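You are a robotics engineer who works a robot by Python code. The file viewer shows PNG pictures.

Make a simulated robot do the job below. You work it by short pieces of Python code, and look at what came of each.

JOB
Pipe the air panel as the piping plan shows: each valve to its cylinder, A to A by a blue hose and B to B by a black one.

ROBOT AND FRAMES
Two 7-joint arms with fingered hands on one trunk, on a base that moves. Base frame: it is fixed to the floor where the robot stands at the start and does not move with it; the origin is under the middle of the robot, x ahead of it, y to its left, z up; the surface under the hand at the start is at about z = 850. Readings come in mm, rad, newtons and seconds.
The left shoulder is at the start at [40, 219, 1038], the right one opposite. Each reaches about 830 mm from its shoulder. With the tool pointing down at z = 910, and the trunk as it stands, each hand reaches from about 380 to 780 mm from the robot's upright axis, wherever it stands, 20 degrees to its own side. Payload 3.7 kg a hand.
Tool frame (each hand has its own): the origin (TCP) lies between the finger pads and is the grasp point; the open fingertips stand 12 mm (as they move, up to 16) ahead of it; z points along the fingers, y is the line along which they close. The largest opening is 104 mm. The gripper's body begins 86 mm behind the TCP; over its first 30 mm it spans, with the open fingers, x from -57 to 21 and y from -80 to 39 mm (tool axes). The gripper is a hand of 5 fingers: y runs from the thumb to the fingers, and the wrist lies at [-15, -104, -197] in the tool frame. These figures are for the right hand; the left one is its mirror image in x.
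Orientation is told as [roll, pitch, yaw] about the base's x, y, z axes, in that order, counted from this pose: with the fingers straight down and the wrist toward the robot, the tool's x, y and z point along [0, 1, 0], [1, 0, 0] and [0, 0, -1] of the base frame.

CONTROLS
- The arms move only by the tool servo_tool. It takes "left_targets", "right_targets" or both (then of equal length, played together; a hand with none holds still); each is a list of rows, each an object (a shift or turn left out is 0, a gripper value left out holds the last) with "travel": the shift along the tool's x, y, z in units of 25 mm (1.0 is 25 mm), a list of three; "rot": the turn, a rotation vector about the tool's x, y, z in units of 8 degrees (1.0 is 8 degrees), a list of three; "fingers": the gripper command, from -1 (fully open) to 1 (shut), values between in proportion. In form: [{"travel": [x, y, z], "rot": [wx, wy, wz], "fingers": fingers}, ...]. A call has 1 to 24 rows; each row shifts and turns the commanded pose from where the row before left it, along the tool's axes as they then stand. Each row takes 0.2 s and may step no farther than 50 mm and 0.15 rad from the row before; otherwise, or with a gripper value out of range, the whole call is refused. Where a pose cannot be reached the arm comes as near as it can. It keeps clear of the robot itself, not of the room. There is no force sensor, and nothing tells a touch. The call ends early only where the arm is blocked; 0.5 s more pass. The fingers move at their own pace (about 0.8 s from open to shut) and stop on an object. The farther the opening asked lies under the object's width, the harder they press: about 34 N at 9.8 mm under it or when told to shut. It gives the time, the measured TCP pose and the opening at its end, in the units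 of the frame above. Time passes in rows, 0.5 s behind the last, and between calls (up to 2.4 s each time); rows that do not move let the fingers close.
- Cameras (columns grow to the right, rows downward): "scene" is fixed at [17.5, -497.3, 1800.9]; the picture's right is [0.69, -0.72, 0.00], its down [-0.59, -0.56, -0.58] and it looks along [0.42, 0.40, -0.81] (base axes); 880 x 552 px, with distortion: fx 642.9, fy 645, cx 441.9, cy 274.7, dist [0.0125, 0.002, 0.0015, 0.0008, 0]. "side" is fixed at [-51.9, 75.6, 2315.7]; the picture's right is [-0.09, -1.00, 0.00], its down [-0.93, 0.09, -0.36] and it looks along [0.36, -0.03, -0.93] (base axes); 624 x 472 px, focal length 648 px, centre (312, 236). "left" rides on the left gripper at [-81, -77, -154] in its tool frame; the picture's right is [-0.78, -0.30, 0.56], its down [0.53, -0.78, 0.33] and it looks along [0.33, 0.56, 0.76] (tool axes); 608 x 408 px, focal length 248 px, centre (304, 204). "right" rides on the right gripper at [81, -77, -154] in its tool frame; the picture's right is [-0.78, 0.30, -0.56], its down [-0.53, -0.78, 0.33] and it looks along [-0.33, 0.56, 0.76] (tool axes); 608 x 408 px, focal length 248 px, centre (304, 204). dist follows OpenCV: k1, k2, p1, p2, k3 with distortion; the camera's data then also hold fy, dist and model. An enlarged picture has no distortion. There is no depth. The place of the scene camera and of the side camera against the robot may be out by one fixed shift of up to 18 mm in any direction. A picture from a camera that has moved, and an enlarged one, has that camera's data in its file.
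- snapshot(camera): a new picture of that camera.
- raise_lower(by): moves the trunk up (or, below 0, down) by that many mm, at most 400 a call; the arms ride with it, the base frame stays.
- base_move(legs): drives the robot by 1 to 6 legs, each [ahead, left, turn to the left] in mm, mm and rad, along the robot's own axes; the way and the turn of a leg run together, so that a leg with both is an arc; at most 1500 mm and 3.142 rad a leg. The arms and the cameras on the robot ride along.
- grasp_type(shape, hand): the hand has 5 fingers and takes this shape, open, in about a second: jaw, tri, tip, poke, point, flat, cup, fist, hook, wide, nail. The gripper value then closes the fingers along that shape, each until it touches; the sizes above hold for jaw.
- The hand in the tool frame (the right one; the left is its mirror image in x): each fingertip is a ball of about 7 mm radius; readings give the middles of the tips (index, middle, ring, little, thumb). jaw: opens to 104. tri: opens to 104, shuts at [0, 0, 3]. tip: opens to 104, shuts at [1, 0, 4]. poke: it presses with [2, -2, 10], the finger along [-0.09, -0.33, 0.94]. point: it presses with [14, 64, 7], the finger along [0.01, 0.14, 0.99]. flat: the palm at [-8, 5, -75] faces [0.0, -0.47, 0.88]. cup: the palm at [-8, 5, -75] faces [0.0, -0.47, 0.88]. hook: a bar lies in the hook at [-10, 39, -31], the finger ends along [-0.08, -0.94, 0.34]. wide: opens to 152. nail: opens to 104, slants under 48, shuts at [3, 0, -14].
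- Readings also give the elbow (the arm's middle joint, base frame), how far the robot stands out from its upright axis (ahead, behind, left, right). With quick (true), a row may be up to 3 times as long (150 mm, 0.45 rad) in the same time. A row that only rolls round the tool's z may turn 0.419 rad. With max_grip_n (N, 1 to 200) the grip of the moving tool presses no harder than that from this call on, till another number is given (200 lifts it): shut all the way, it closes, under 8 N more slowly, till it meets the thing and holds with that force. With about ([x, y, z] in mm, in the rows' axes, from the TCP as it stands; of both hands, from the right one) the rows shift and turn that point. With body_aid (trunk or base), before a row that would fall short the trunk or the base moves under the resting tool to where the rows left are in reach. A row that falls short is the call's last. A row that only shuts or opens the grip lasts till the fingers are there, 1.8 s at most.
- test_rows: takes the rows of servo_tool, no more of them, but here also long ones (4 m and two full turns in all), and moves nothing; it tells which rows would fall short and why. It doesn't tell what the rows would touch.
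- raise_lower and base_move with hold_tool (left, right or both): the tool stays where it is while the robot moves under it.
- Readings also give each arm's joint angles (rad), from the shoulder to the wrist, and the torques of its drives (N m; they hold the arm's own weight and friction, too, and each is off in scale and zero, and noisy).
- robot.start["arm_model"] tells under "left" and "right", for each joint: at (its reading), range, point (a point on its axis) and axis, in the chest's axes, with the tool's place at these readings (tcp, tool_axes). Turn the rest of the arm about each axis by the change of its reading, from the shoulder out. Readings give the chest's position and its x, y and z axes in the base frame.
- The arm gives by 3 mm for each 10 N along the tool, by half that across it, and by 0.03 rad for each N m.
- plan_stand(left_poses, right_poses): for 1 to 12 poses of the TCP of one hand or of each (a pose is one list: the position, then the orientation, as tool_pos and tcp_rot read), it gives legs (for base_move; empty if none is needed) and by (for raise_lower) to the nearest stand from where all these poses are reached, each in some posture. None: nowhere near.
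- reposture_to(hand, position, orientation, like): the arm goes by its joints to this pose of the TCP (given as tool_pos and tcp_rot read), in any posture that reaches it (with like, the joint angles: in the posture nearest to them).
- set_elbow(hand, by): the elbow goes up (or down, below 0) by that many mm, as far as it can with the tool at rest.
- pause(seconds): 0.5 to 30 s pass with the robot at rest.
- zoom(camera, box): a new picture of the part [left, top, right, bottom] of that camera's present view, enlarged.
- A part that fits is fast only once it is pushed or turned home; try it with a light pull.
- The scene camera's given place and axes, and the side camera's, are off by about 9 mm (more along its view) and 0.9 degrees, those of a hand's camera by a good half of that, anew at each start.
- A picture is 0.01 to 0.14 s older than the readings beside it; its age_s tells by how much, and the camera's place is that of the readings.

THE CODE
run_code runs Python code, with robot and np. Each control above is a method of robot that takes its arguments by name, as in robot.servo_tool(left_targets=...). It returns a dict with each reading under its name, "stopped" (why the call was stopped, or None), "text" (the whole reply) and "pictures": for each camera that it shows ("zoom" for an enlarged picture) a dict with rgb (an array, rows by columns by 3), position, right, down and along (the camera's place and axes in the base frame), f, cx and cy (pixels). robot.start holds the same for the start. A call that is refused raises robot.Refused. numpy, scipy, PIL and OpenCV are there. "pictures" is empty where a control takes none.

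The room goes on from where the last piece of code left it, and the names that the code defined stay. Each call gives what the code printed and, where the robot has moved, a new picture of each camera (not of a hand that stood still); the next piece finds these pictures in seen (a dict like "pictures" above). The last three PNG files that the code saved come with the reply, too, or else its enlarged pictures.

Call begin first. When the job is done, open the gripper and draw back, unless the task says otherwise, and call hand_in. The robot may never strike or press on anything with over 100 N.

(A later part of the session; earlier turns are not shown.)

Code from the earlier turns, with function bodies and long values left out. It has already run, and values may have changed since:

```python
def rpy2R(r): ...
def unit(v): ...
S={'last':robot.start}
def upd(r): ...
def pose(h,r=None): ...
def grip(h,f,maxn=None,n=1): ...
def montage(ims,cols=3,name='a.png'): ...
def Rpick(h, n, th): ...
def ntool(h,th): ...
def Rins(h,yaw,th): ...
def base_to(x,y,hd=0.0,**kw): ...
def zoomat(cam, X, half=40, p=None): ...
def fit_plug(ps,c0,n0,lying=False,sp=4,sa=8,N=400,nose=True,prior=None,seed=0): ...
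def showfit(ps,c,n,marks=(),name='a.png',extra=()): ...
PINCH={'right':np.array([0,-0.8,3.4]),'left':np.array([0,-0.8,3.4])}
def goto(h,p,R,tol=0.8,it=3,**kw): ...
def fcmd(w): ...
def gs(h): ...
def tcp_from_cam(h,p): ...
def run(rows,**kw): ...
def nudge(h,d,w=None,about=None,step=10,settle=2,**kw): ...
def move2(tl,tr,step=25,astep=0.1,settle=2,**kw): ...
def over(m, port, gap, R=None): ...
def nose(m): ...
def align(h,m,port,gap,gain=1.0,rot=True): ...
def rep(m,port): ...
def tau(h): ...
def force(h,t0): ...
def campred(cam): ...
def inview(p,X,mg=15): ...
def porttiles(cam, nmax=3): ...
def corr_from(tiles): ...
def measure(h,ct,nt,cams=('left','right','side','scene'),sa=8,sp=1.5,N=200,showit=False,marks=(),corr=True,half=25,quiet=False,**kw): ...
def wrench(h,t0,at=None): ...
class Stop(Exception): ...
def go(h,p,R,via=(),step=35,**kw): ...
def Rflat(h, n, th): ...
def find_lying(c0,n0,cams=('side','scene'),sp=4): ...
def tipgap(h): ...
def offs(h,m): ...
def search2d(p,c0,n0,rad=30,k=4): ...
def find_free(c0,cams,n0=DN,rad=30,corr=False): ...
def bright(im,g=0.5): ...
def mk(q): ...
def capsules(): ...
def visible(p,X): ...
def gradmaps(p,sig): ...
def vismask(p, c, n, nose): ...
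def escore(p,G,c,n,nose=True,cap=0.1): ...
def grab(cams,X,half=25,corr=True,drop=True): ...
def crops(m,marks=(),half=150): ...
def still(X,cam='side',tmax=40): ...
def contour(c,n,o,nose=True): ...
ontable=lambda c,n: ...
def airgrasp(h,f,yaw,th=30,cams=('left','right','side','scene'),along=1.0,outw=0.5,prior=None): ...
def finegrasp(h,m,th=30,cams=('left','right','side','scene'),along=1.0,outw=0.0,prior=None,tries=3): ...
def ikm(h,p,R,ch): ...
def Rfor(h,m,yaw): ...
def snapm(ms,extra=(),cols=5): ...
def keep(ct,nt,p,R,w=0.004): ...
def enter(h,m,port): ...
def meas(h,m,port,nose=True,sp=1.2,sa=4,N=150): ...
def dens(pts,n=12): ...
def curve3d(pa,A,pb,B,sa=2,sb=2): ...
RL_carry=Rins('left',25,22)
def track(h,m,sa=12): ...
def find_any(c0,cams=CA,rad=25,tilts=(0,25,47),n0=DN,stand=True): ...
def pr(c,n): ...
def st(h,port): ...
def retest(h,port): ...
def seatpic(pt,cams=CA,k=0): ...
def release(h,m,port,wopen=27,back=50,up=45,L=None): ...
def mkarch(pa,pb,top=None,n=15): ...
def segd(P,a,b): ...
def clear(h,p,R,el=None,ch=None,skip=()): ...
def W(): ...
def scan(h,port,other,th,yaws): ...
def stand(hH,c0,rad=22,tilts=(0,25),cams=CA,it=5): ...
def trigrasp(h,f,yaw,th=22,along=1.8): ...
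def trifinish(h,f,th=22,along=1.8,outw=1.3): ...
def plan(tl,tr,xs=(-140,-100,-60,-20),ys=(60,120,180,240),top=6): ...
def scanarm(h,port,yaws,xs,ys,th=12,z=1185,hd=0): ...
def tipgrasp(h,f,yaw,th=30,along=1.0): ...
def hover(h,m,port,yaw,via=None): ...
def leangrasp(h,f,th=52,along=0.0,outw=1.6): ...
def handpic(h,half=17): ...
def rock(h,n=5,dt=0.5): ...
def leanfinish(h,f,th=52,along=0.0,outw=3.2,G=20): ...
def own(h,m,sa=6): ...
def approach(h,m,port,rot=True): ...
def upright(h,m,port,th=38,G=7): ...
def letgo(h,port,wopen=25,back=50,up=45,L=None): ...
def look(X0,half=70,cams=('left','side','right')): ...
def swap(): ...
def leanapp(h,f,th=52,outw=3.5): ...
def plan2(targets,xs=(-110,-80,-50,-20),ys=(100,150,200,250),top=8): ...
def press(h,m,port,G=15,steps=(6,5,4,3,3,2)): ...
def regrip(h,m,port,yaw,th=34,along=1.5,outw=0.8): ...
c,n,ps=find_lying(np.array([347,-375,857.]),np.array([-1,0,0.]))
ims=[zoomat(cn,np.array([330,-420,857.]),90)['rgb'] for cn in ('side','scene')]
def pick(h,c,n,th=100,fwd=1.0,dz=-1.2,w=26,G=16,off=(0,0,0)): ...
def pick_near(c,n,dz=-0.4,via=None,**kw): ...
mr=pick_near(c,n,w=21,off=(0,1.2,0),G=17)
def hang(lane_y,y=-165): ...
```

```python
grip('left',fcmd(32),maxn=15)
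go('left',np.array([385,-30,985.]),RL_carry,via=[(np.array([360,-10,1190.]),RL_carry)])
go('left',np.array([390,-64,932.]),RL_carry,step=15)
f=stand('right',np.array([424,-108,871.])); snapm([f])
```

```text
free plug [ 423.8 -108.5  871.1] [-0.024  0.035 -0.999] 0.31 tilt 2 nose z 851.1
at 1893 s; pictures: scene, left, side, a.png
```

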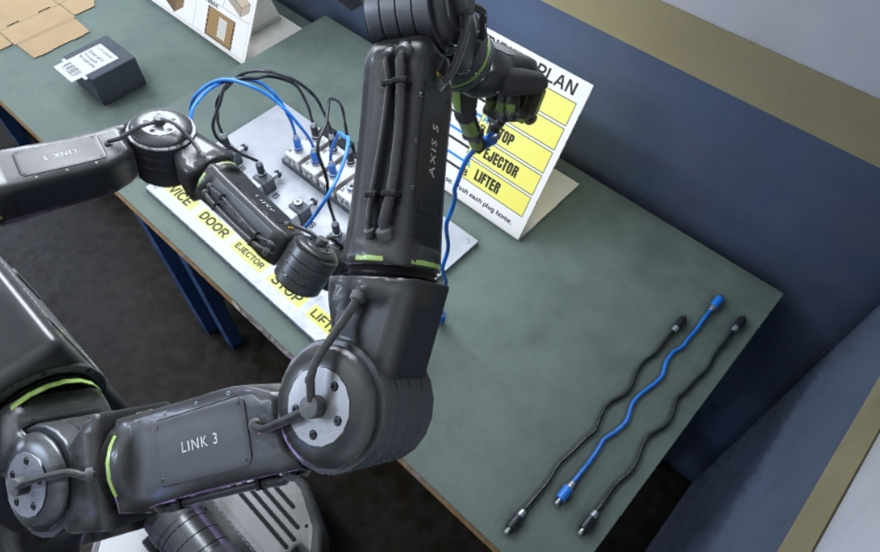

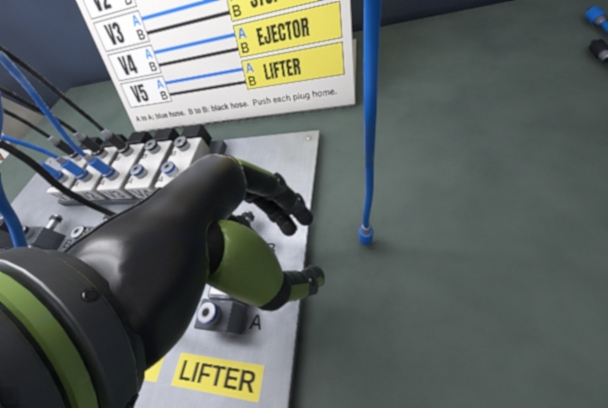

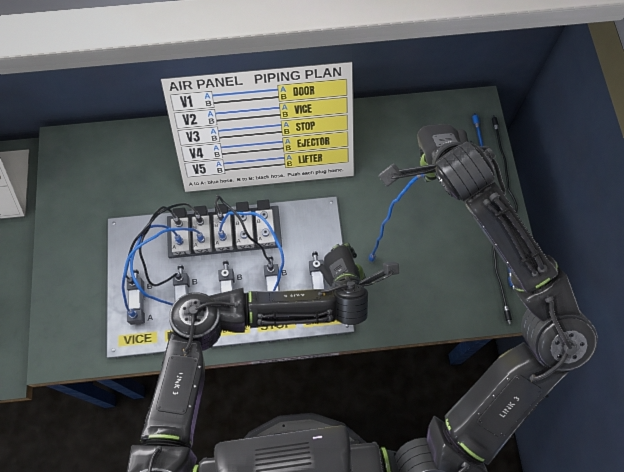

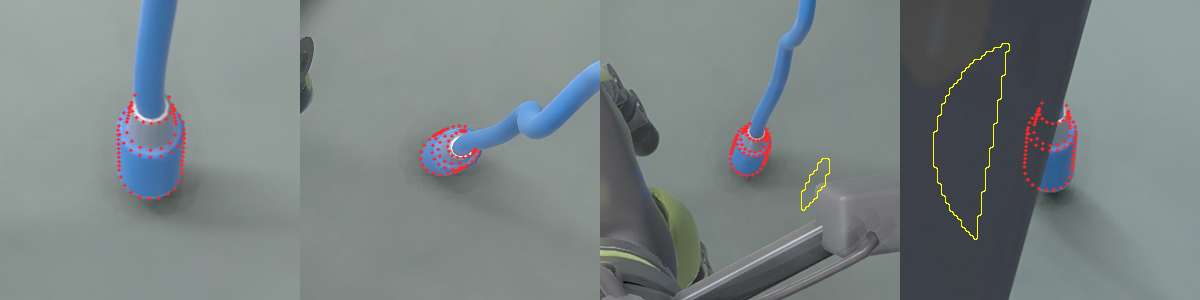

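```python
ml=trigrasp('left',f,yaw=25,along=1.2)
montage(S['pre']+crops(ml),4)
```

```text
t 1897.9 c [ 424.2 -109.1  870. ] n [-0.033  0.004 -0.999] s [0.43] np [0] ct [-0.6 -0.5  5.9] th 21.4 ny -0.02
target [-0.8  0.5  5.1]
t 1903.8 c [ 427.1 -107.4  869.8] n [ 0.004 -0.168 -0.986] s [0.39] np [0] ct [-0.1  3.   6. ] th 11.6 ny -0.06
[[-9.2, 11.2, 3.9], [9.5, 8.4, 4.2], [-0.3, -10.1, 3.5]] 4.9
at 1904 s; pictures: scene, left, side, a.png
```

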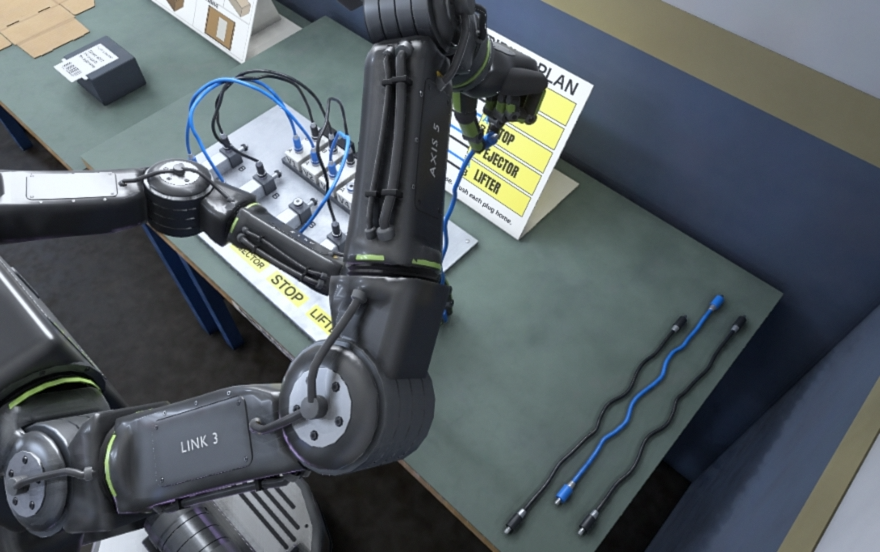

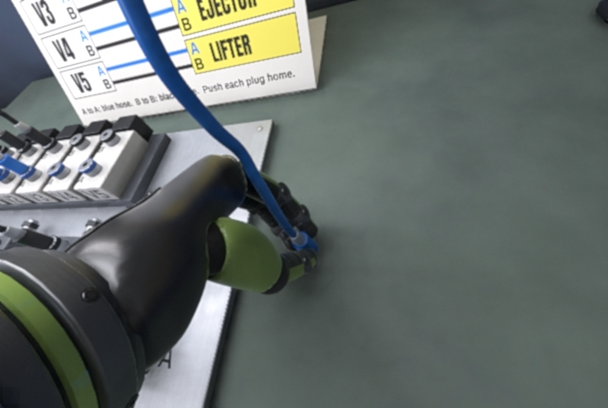

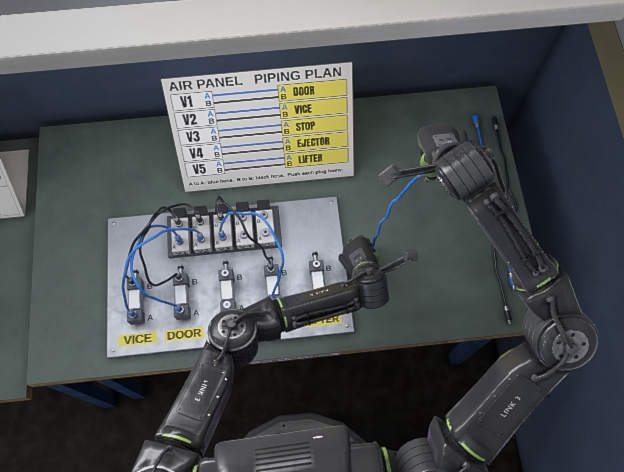

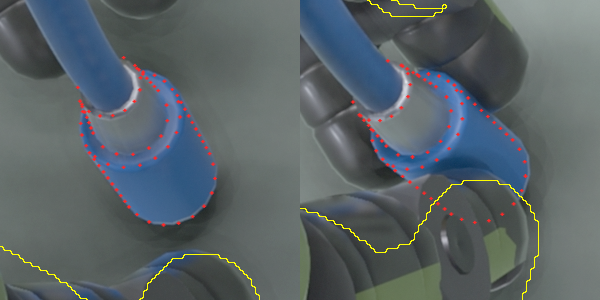

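```python
swap()
ml=own('left',ml)
go('left',np.array([400,10,1168.]),Rins('left',-25,0),step=6)
go('right',np.array([420,-230,940.]),Rins('right',0,20),step=15)
f=find_any(np.array([417,-158,868.]),rad=18,tilts=(33,)); snapm([f])
```

```text
move2 err [-0.5  0.1  0.3] [-0.9 -0.3  1.1]
w 5.0 6.7
move2 err [ 2.7  0.5 -0.3] [-0.8 -1.7  0.2]
w 5.0 6.7
move2 err [ 0.  0. -3.] [-0.3 -3.4  0.4]
w 3.5 6.7
move2 err [-1.8  0.3  1.8] [ 1.2  4.  -0.8]
w 3.4 6.7
left t 1921.7 ct [-1.1  2.6  5.3] th 10 ny -0.19 [0.42] w 3.4 thumb [0.2, -9.4, 3.2]
free plug [ 423.  -172.2  868.7] [-0.044 -0.426 -0.904] 0.32 tilt 25 nose z 850.7
at 1927 s; pictures: scene, right, left, side, a.png
```

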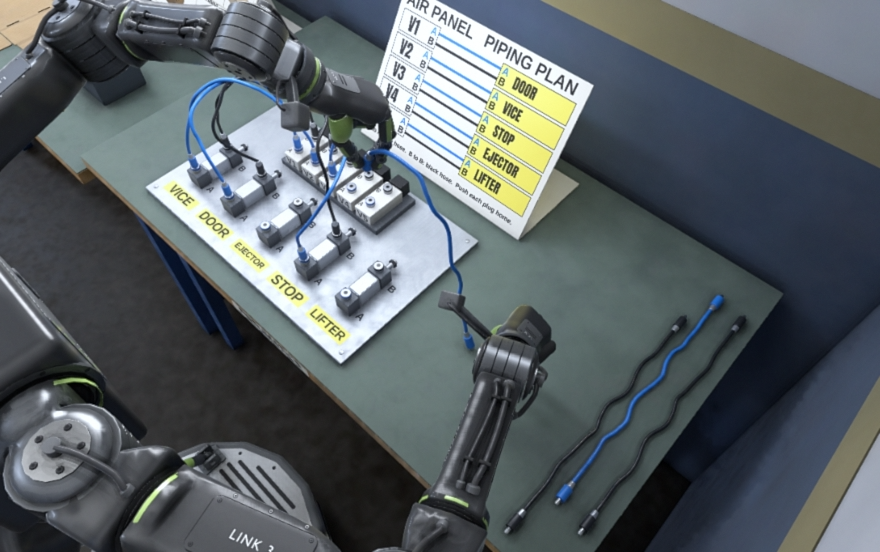

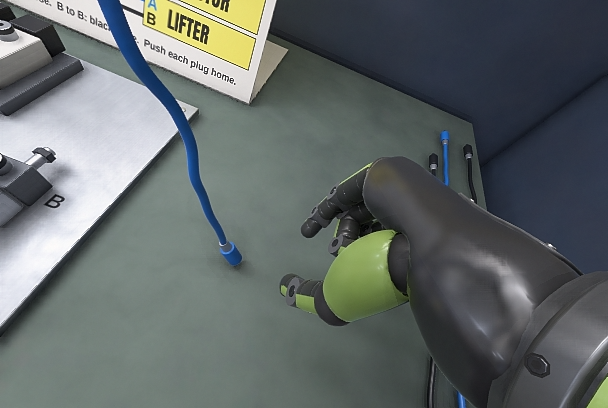

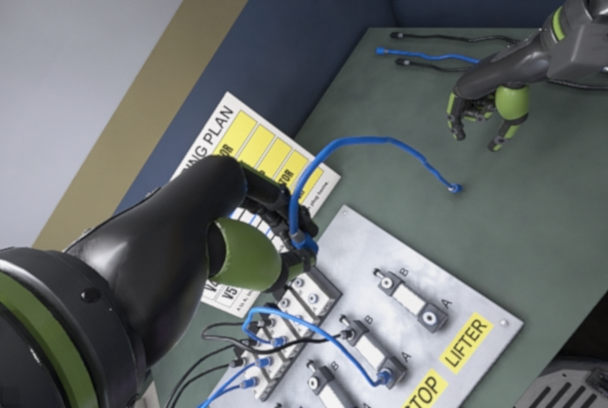

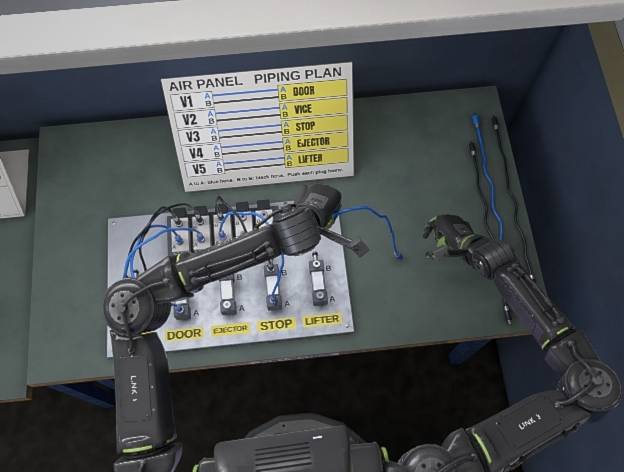

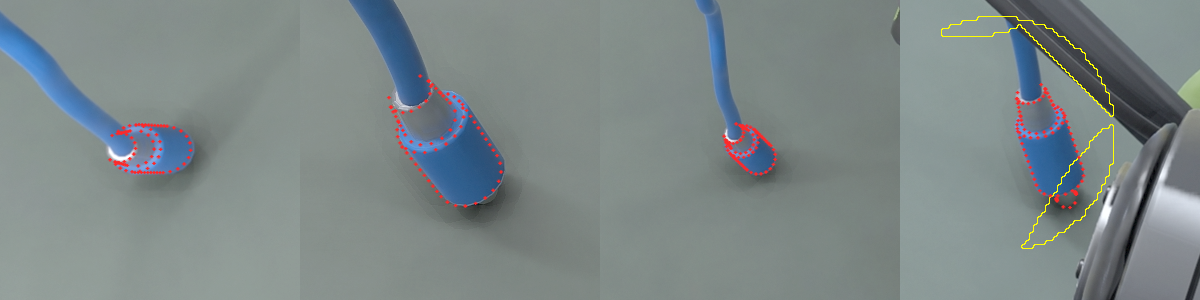

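```python
leanapp('right',f,th=50,outw=2.0)
mr=leanfinish('right',f,th=50,outw=1.8,G=13)
rock('right',4)
montage(S['pre']+crops(mr),4)
```

```text
rpy [25.  0. -6.]
t 1930.2 c [ 423.2 -171.3  868.5] n [-0.062 -0.364 -0.929] s [0.42] np [0] ct [ 2.5 -0.5  6.3] th 46.5 ny -0.02
t 1931.1 c [ 422.5 -171.4  868.5] n [-0.058 -0.366 -0.929] s [0.43] np [0] ct [ 1.4 -1.   4.3] th 46.7 ny -0.02
target [ 1.2 -0.5  4.8]
w 8.8 tips [0.7, 10.9, 4.5] [-0.6, -12.5, 2.8] pos [424.4, -176.1, 871.7]
w 5.8 tips [0.7, 10.9, 4.5] [-0.6, -12.5, 2.8] pos [424.4, -175.9, 871.8]
t 1933.3 c [ 424.1 -171.4  869.1] n [ 0.008 -0.252 -0.968] s [0.43] np [0] ct [1.8 0.6 3.9] th 39.5 ny 0.03
   plug vs pinch: along -0.9 outward 1.5 gap 23.5 w 5.8
w 5.3 tips [2.2, 10.3, 5.1] [-0.6, -12.5, 2.8] pos [424.4, -175.9, 871.9]
diff [11.6, 1.2, 3.4] thumb x [np.float64(-0.3), np.float64(2.6), np.float64(2.6), np.float64(2.6)] w [np.float64(5.7), np.float64(5.1), np.float64(5.1), np.float64(5.1)]
at 1937 s; pictures: scene, right, side, a.png
```

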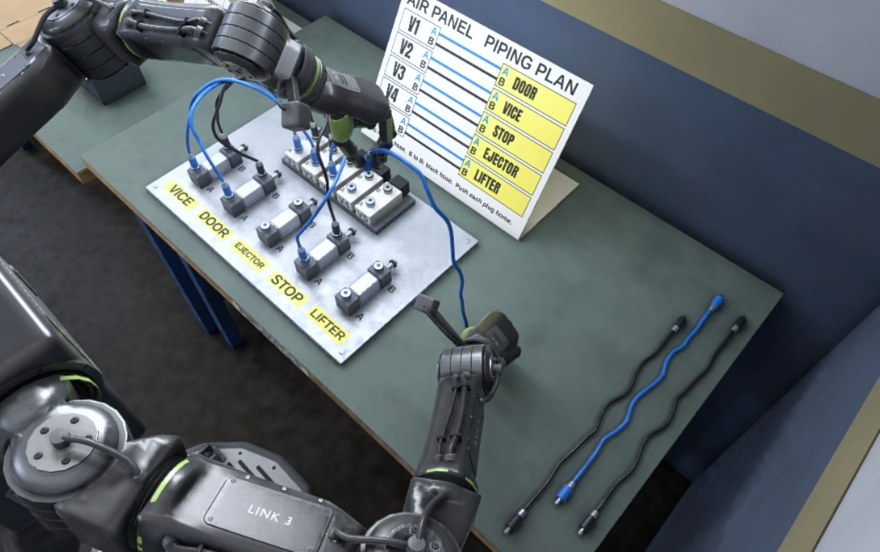

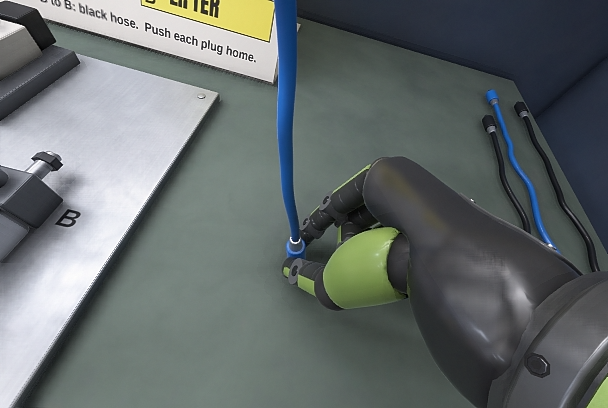

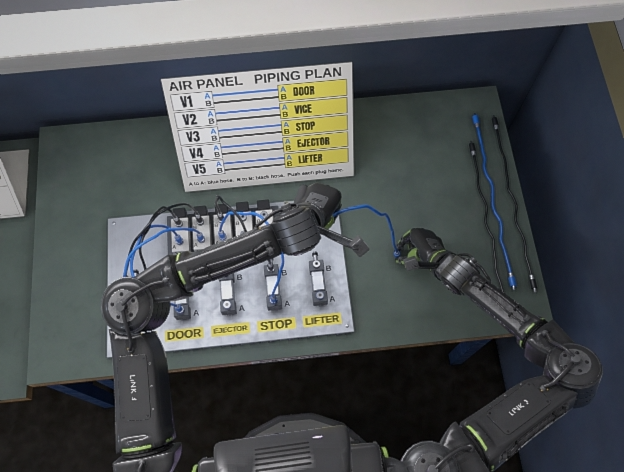

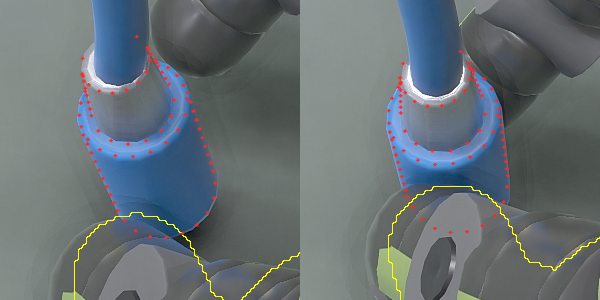

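```python
nudge('right',np.array([0,0,18.]),step=6)
rock('right',5)
mr=own('right',mr); offs('right',mr); snapm([mr])
```

```text
diff [1.0, 3.5, 4.6, 5.9] thumb x [np.float64(2.6), np.float64(2.6), np.float64(2.6), np.float64(2.6), np.float64(2.6)] w [np.float64(5.1), np.float64(5.1), np.float64(5.1), np.float64(5.1), np.float64(5.1)]
right t 1940.7 ct [4.6 0.9 4.8] th 36 ny 0.01 [0.44] w 5.1 thumb [2.6, -12.2, 3.0]
   plug vs pinch: along -0.3 outward 1.4 gap 21.4 w 5.1
at 1941 s; pictures: scene, right, side, a.png
```

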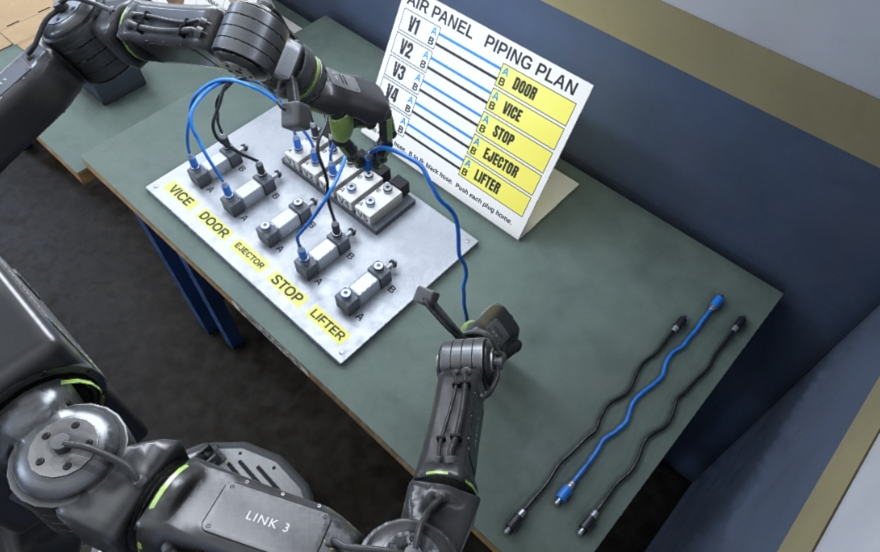

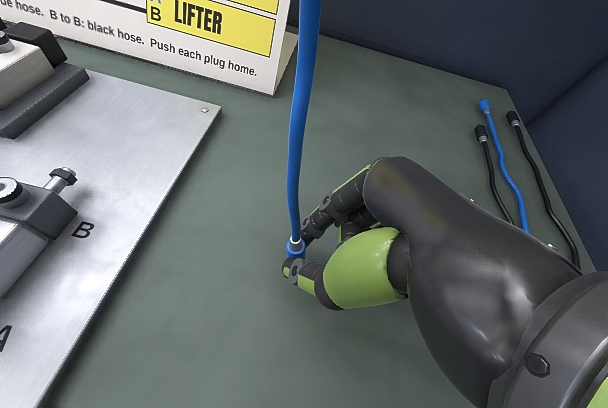

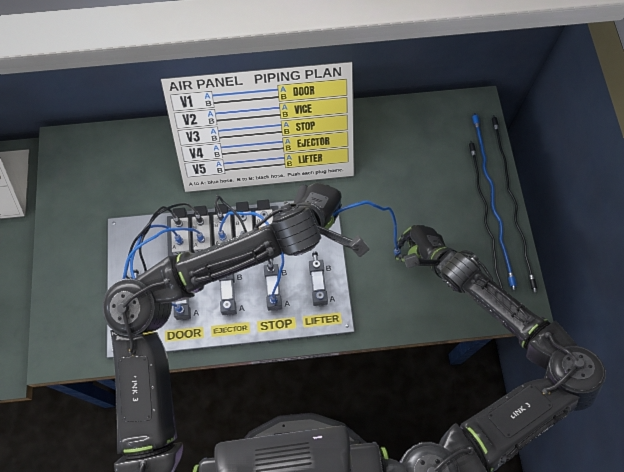

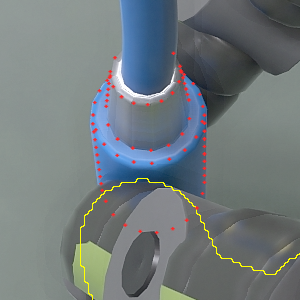

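```python
nudge('right',np.array([0,0,-17.]),step=6)
grip('right',fcmd(30),maxn=10)
p,R=pose('right'); go('right',p+[0,-30,35],R,step=10)
nudge('left',np.array([0,12,-4.]),step=4); upd(robot.pause(seconds=1))
f=find_any(np.array([423,-165,867.]),rad=16,tilts=(20,40))
c,n,s=fit_plug(f['ps'],f['c'],f['n'],sp=2,sa=6,N=300,prior=lambda c,n:3*ontable(c,n)); print(c,n,s); f['c'],f['n']=c,n
snapm([f])
```

```text
free plug [ 429.2 -155.8  867.8] [-0.127 -0.493 -0.861] 0.31 tilt 31 nose z 850.6
[ 429.535 -156.061  866.479] [-0.174 -0.533 -0.828] 0.32858652506683744
at 1949 s; pictures: scene, right, left, side, a.png
```

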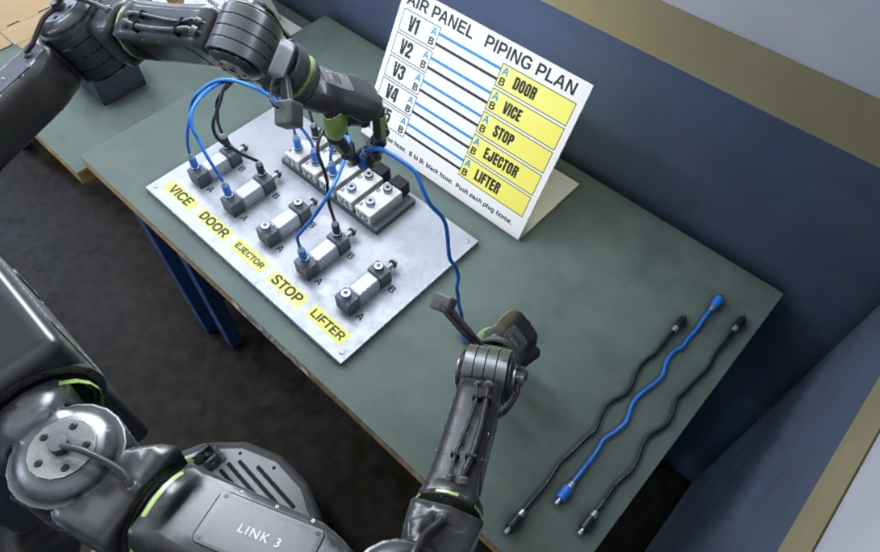

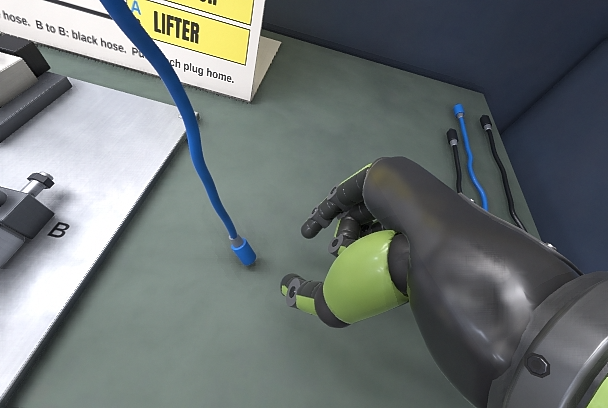

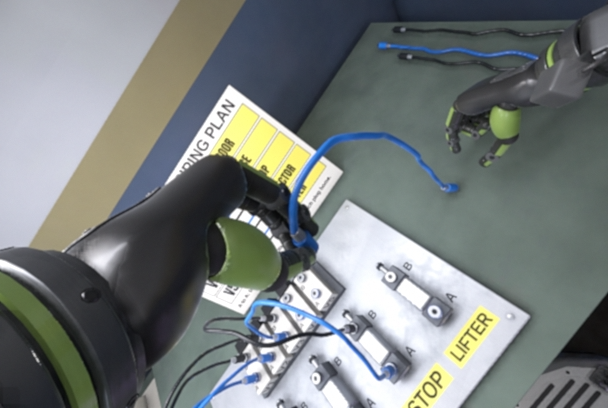

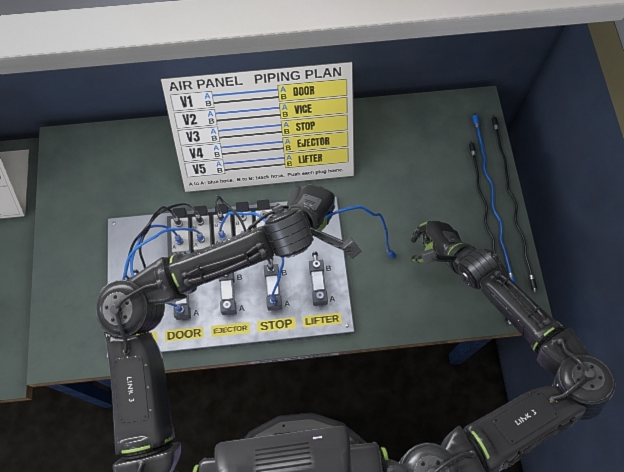

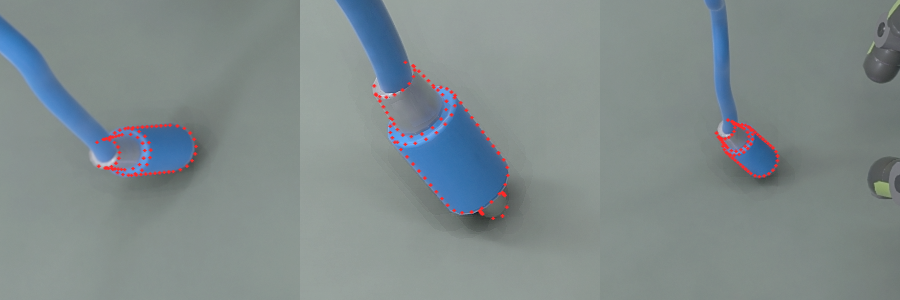

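```python
leanapp('right',f,th=56,outw=2.2)
mr=leanfinish('right',f,th=56,outw=2.1,G=13)
nudge('right',np.array([0,0,18.]),step=6)
rock('right',5)
m0=mr; mr=own('right',mr); offs('right',mr)
montage(S['pre']+crops(m0)+crops(mr),4)
```

```text
rpy [ 22.  -0. -18.]
t 1955.5 c [ 431.  -153.7  864.9] n [-0.229 -0.646 -0.728] s [0.4] np [0] ct [1.9 1.5 7.5] th 65.0 ny -0.02
t 1958.4 c [ 432.9 -154.4  864.6] n [-0.293 -0.636 -0.714] s [0.37] np [0] ct [0.  0.5 6.2] th 65.9 ny -0.08
t 1961.7 c [ 432.3 -152.9  863.8] n [-0.201 -0.715 -0.67 ] s [0.33] np [0] ct [ 2.7 -2.5  7.2] th 69.6 ny 0.03
t 1965.4 c [ 431.1 -149.8  863.3] n [-0.177 -0.729 -0.662] s [0.34] np [0] ct [ 3.9 -2.4  5.5] th 70.2 ny 0.06
t 1968.7 c [ 429.3 -147.6  860.6] n [-0.139 -0.847 -0.513] s [0.38] np [0] ct [ 3.  -3.6  9. ] th 80.5 ny 0.13
target [ 1.2 -0.5  5.1]
w 5.2 tips [1.1, 6.4, 3.8] [0.0, -8.3, 1.9] pos [431.3, -154.4, 868.5]
w 4.4 tips [1.9, 7.5, 2.9] [1.3, -7.4, 3.2] pos [431.3, -154.6, 868.5]
t 1973.7 c [ 431.2 -146.8  861.4] n [ 0.063 -0.824 -0.563] s [0.22] np [0] ct [ 4.  -1.2  9.7] th 75.4 ny 0.32
   plug vs pinch: along -1.0 outward 7.0 gap 14.9 w 4.4
Traceback (most recent call last):
  File "code231", line 2, in <module>
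    mr=leanfinish('right',f,th=56,outw=2.1,G=13)
  File "code172", line 11, in leanfinish
    if abs(ou)>4 or m['each'][0]<0.25: snapm([m],S['pre']); S['m']=m; raise Stop('off-centre pinch')
                                                                      ^^^^^^^^^^^^^^^^^^^^^^^^^^^^^^
Stop: off-centre pinch
at 1974 s; pictures: scene, right, side, a.png
```

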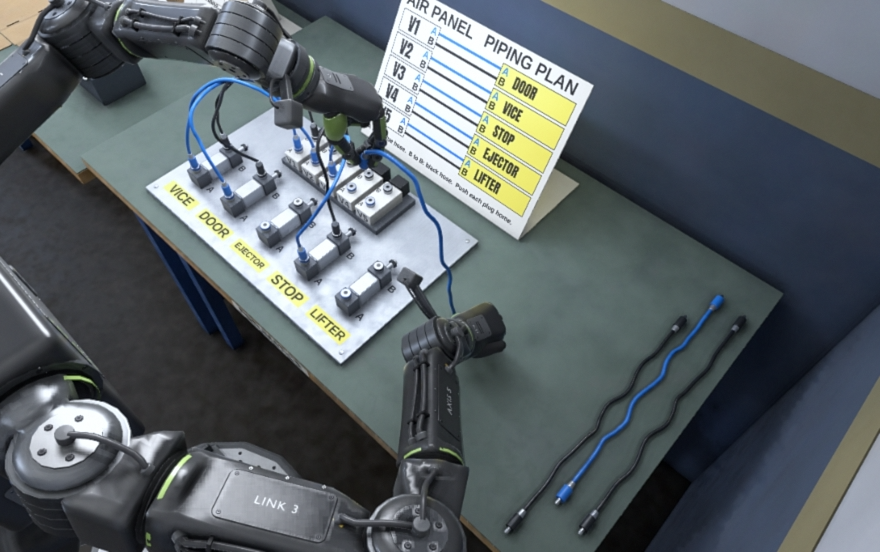

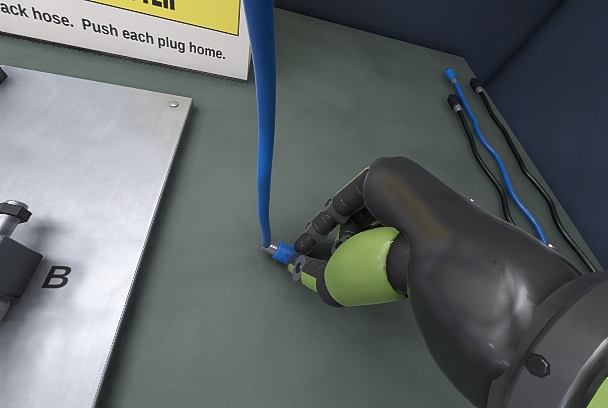

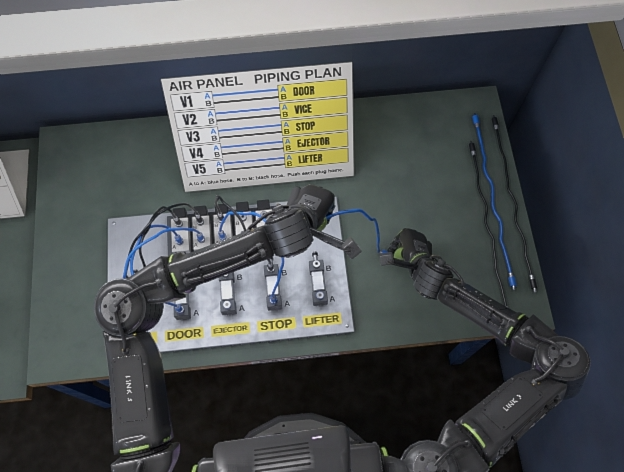

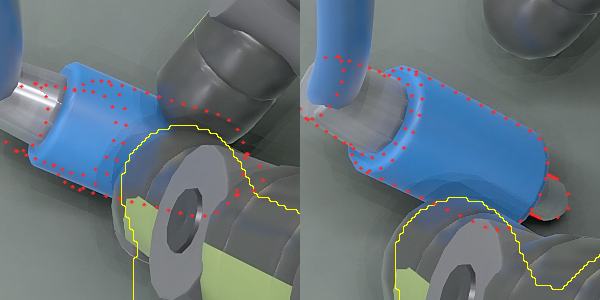

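```python
grip('right',fcmd(30),maxn=10)
p,R=pose('right'); go('right',np.array([420,-230,940.]),Rins('right',0,20),via=[(p+[0,-12,25],R)],step=12)
nudge('left',np.array([-12,-6,6.]),step=4); upd(robot.pause(seconds=1.5))
f=find_any(np.array([425,-155,866.]),rad=16,tilts=(20,40,60))
c,n,s=fit_plug(f['ps'],f['c'],f['n'],sp=2,sa=6,N=300,prior=lambda c,n:3*ontable(c,n)); print(c,n,s); f['c'],f['n']=c,n
snapm([f]); ml=own('left',ml)
```

```text
free plug [ 416.5 -156.8  867.9] [ 0.496 -0.353 -0.794] 0.28 tilt 37 nose z 852.1
[ 416.843 -156.629  866.596] [ 0.493 -0.329 -0.806] 0.2594940080311458
left t 1984.0 ct [-2.4  5.5  4.7] th 18 ny -0.18 [0.44] w 3.4 thumb [-0.1, -5.7, 1.3]
at 1984 s; pictures: scene, right, left, side, a.png
```

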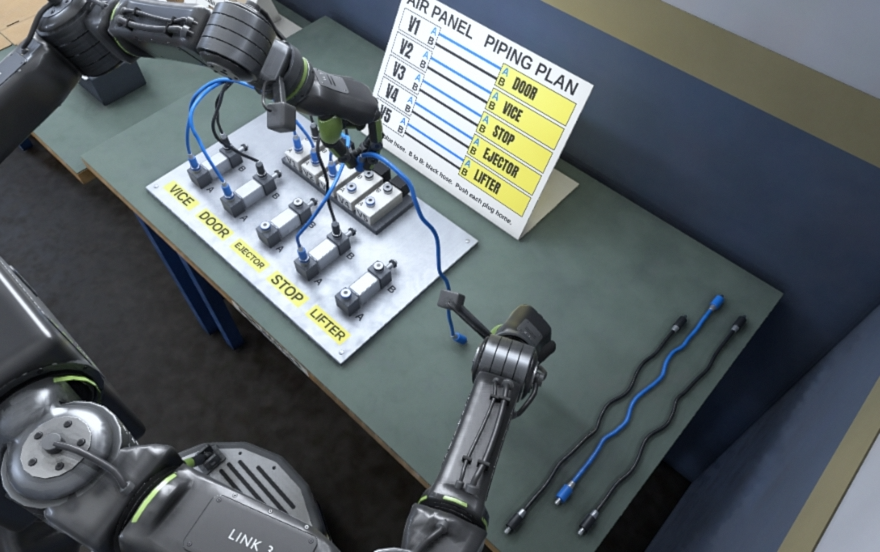

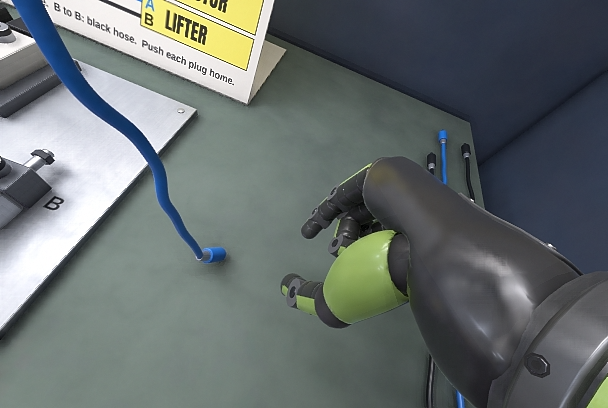

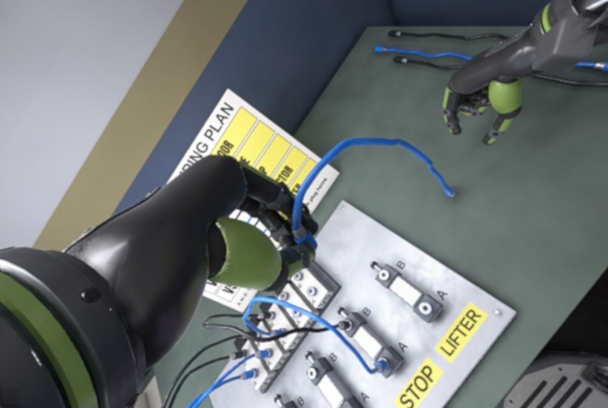

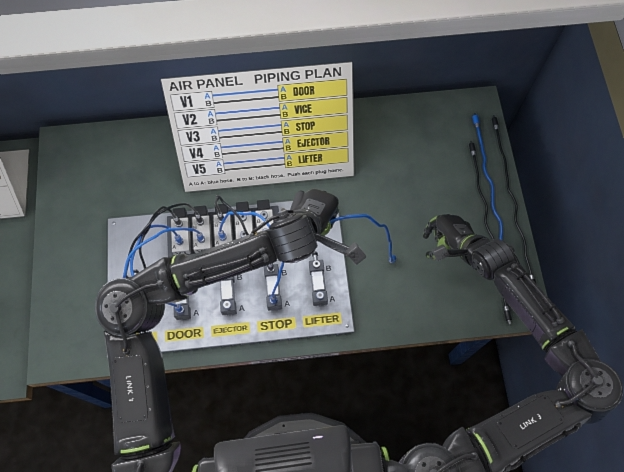

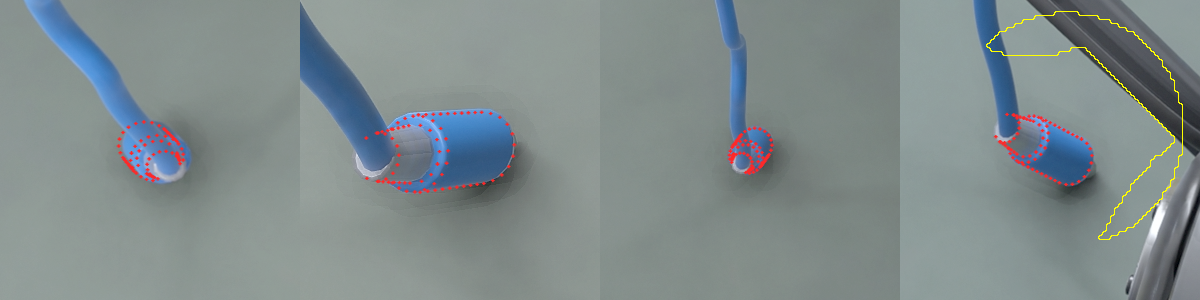

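```python
go('left',np.array([398,0,1182.]),Rins('left',-25,0),step=5); upd(robot.pause(seconds=3))
f=find_any(np.array([420,-160,880.]),rad=22,tilts=(0,20),stand=False)
zn=(f['c']+f['n']*20)[2]
nudge('left',np.array([0,0,-(zn-849.5)]),step=3); nudge('left',np.array([-1,12,-3.5]),step=3); upd(robot.pause(seconds=1.5))
f=find_any(np.array([f['c'][0],f['c'][1]+6,866.]),rad=16,tilts=(20,40))
c,n,s=fit_plug(f['ps'],f['c'],f['n'],sp=2,sa=6,N=300,prior=lambda c,n:3*ontable(c,n)); print(c,n,s); f['c'],f['n']=c,n
ml=own('left',ml); snapm([f,ml])
```

```text
free plug [ 423.4 -162.5  871.6] [ 0.147 -0.07  -0.987] 0.34 tilt 9 nose z 851.9
free plug [ 421.2 -160.3  867.7] [ 0.287 -0.147 -0.947] 0.27 tilt 19 nose z 848.7
[ 420.784 -160.272  868.46 ] [ 0.285 -0.147 -0.947] 0.26243072325308137
left t 1992.4 ct [-2.3  5.7  4.8] th 17 ny -0.18 [0.44] w 3.4 thumb [-0.1, -5.7, 1.3]
at 1992 s; pictures: scene, left, side, a.png
```

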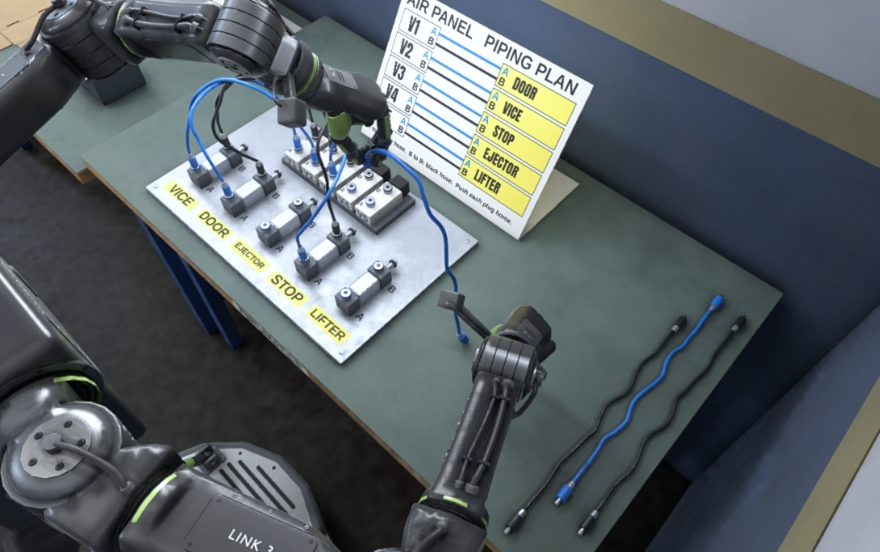

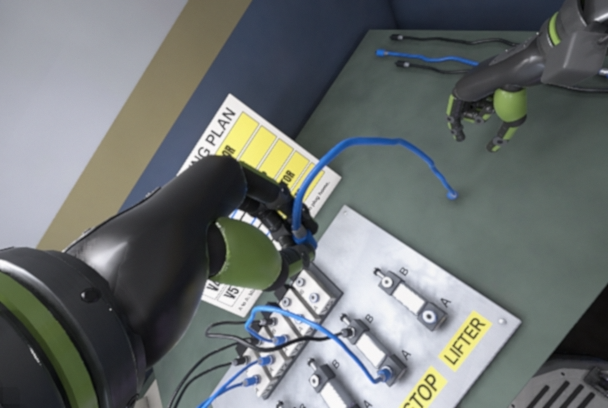

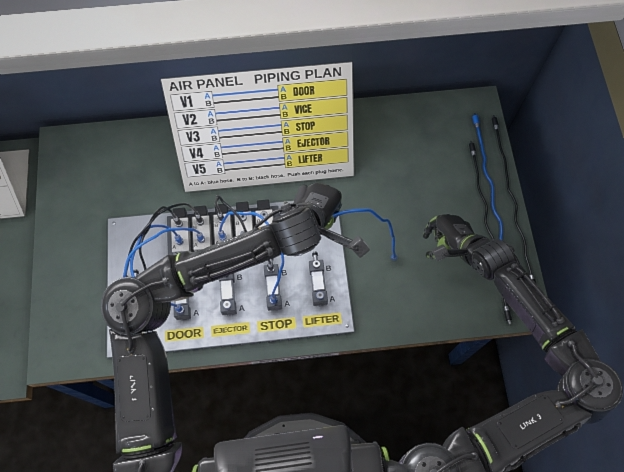

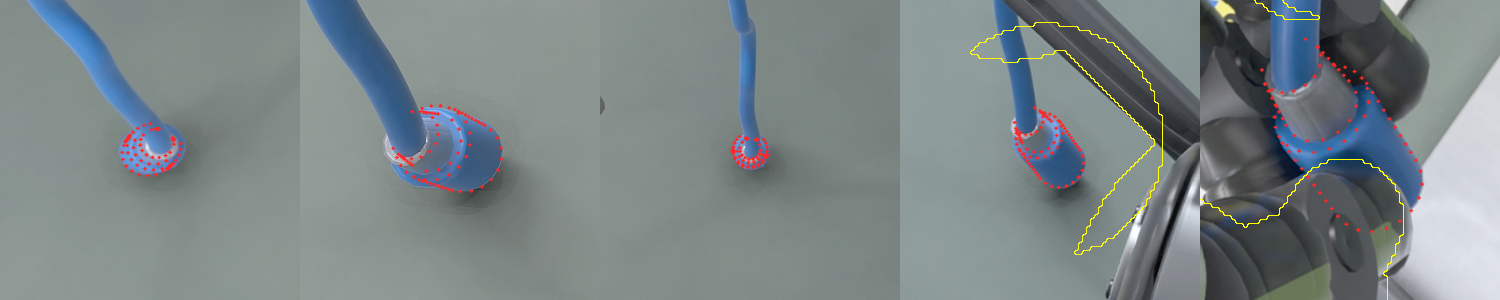

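```python
def refit(c0,tilts=(20,40)):
    f=find_any(np.array(c0,float),rad=14,tilts=tilts)
    c,n,s=fit_plug(f['ps'],f['c'],f['n'],sp=2,sa=6,N=300,prior=lambda c,n:3*ontable(c,n)); print(c,n,round(s,2),'tilt %.0f dir %.0f'%(np.degrees(np.arccos(-n[2])),np.degrees(np.arctan2(n[0],-n[1])))); f['c'],f['n']=c,n; return f
nudge('left',np.array([8,16,-4.]),step=3); upd(robot.pause(seconds=1.5))
f=refit([423,-154,866]); snapm([f])
```

```text
free plug [ 423.6 -149.5  870.2] [ 0.247 -0.264 -0.932] 0.25 tilt 21 nose z 851.6
[ 424.018 -149.892  868.462] [ 0.247 -0.264 -0.932] 0.26 tilt 21 dir 43
at 1996 s; pictures: scene, left, side, a.png
```

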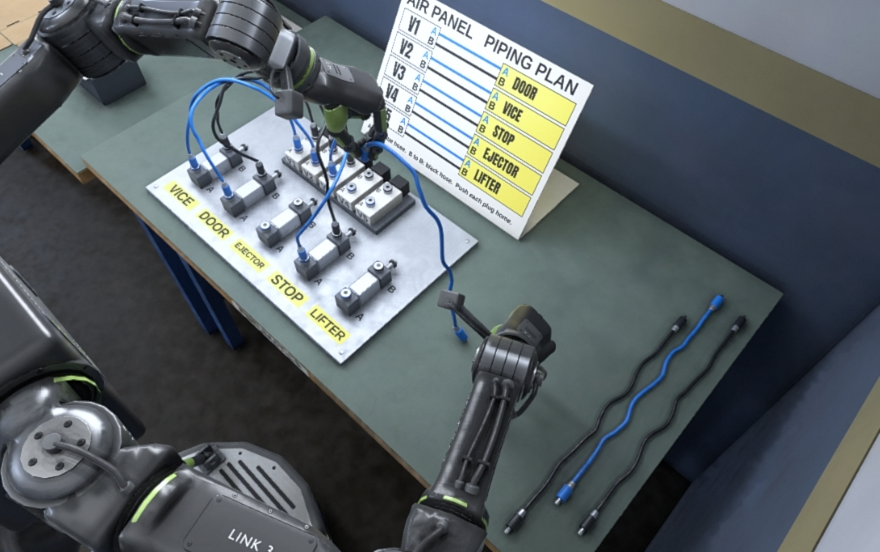

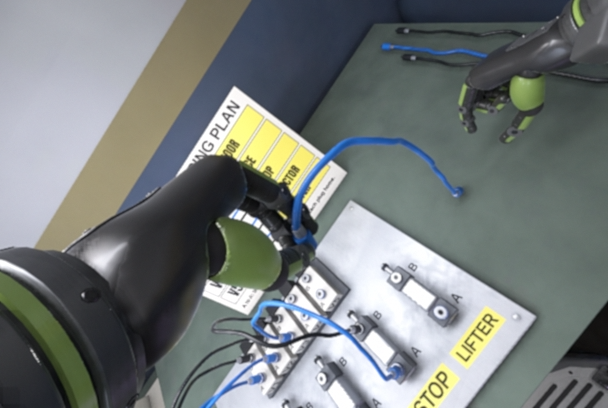

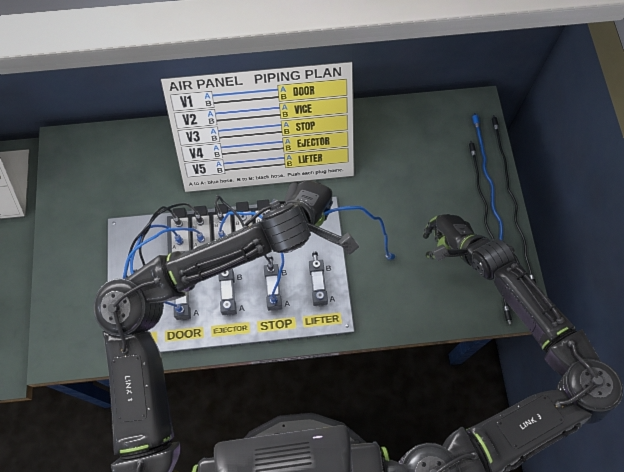

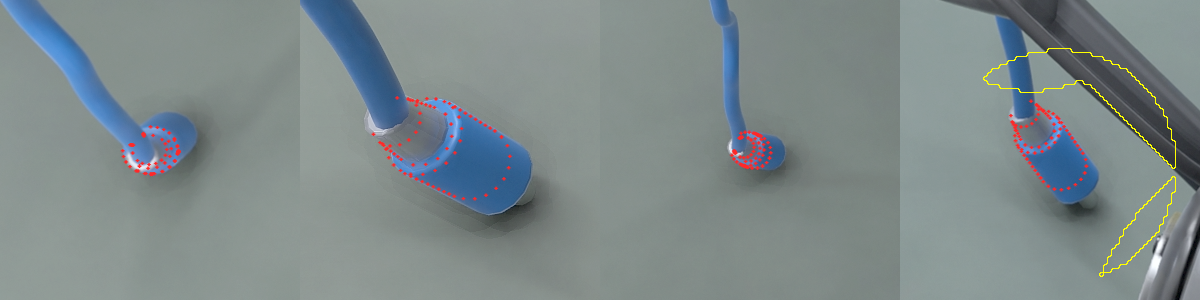

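```python
def refit2(f,c0):
    res=[]
    for t in (28,38,48):
        for d in (-15,5,25,45):
            n0=np.array([np.sin(np.radians(t))*np.sin(np.radians(d)),-np.sin(np.radians(t))*np.cos(np.radians(d)),-np.cos(np.radians(t))])
            res.append(fit_plug(f['ps'],np.array([c0[0],c0[1],850.5+20*np.cos(np.radians(t))]),n0,sp=2.5,sa=5,N=80,prior=lambda c,n:3*ontable(c,n)))
    c,n,s=max(res,key=lambda r:r[2]); print(c,n,round(s,2),'tilt %.0f dir %.0f'%(np.degrees(np.arccos(-n[2])),np.degrees(np.arctan2(n[0],-n[1])))); f=dict(f); f['c'],f['n']=c,n; return f
f=refit2(f,[425,-153]); snapm([f])
```

```text
[ 423.853 -152.978  867.163] [ 0.163 -0.521 -0.838] 0.29 tilt 33 dir 17
at 1996 s; pictures: a.png
```

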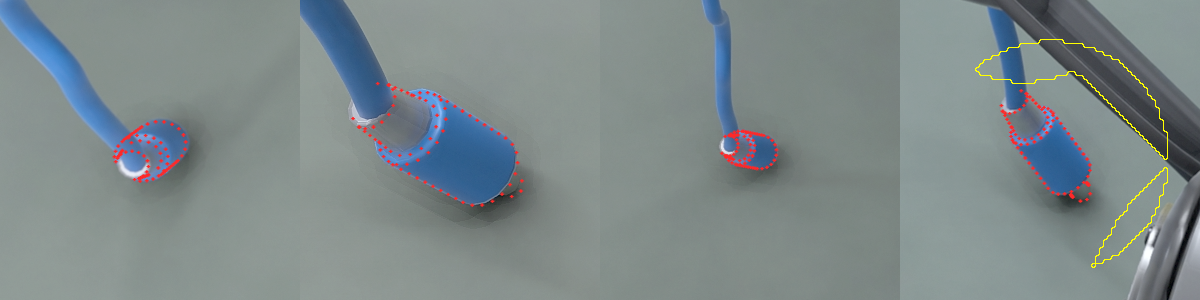

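```python
leanapp('right',f,th=54,outw=2.2)
mr=leanfinish('right',f,th=54,outw=2.0,G=13)
nudge('right',np.array([0,0,18.]),step=6)
rock('right',5)
m0=mr; mr=own('right',mr); offs('right',mr)
montage(S['pre']+crops(m0)+crops(mr),4)
```

```text
rpy [21.  0. 17.]
t 1999.7 c [ 423.6 -153.   866.7] n [ 0.146 -0.54  -0.829] s [0.4] np [0] ct [-0.5  0.1  5.4] th 54.6 ny -0.02
t 2000.6 c [ 424.5 -153.1  866.7] n [ 0.14  -0.548 -0.825] s [0.4] np [0] ct [ 0.8 -0.6  4.5] th 55.0 ny -0.03
target [ 1.2 -0.5  5. ]
w 10.2 tips [0.6, 12.5, 3.4] [-0.5, -12.1, 3.0] pos [425.7, -155.0, 870.7]
w 9.9 tips [0.6, 12.5, 3.4] [0.3, -11.1, 3.5] pos [425.6, -155.0, 870.7]
t 2002.6 c [ 425.8 -151.6  866.4] n [ 0.135 -0.568 -0.812] s [0.37] np [0] ct [1.6 1.1 5.2] th 56.3 ny -0.04
   plug vs pinch: along -0.0 outward 2.1 gap 23.6 w 9.9
w 8.9 tips [0.6, 12.5, 3.4] [-0.1, -10.4, 2.2] pos [425.6, -155.0, 870.8]
diff [3.6, 4.2, 2.5, 12.3] thumb x [np.float64(-0.1), np.float64(-0.1), np.float64(-0.1), np.float64(-0.1), np.float64(-0.1)] w [np.float64(8.9), np.float64(8.9), np.float64(8.9), np.float64(8.9), np.float64(9.0)]
right t 2006.9 ct [2.2 1.2 5.2] th 56 ny -0.05 [0.37] w 9.0 thumb [-0.1, -10.4, 2.2]
   plug vs pinch: along -0.2 outward 3.1 gap 22.9 w 9.0
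at 2007 s; pictures: scene, right, side, a.png
```

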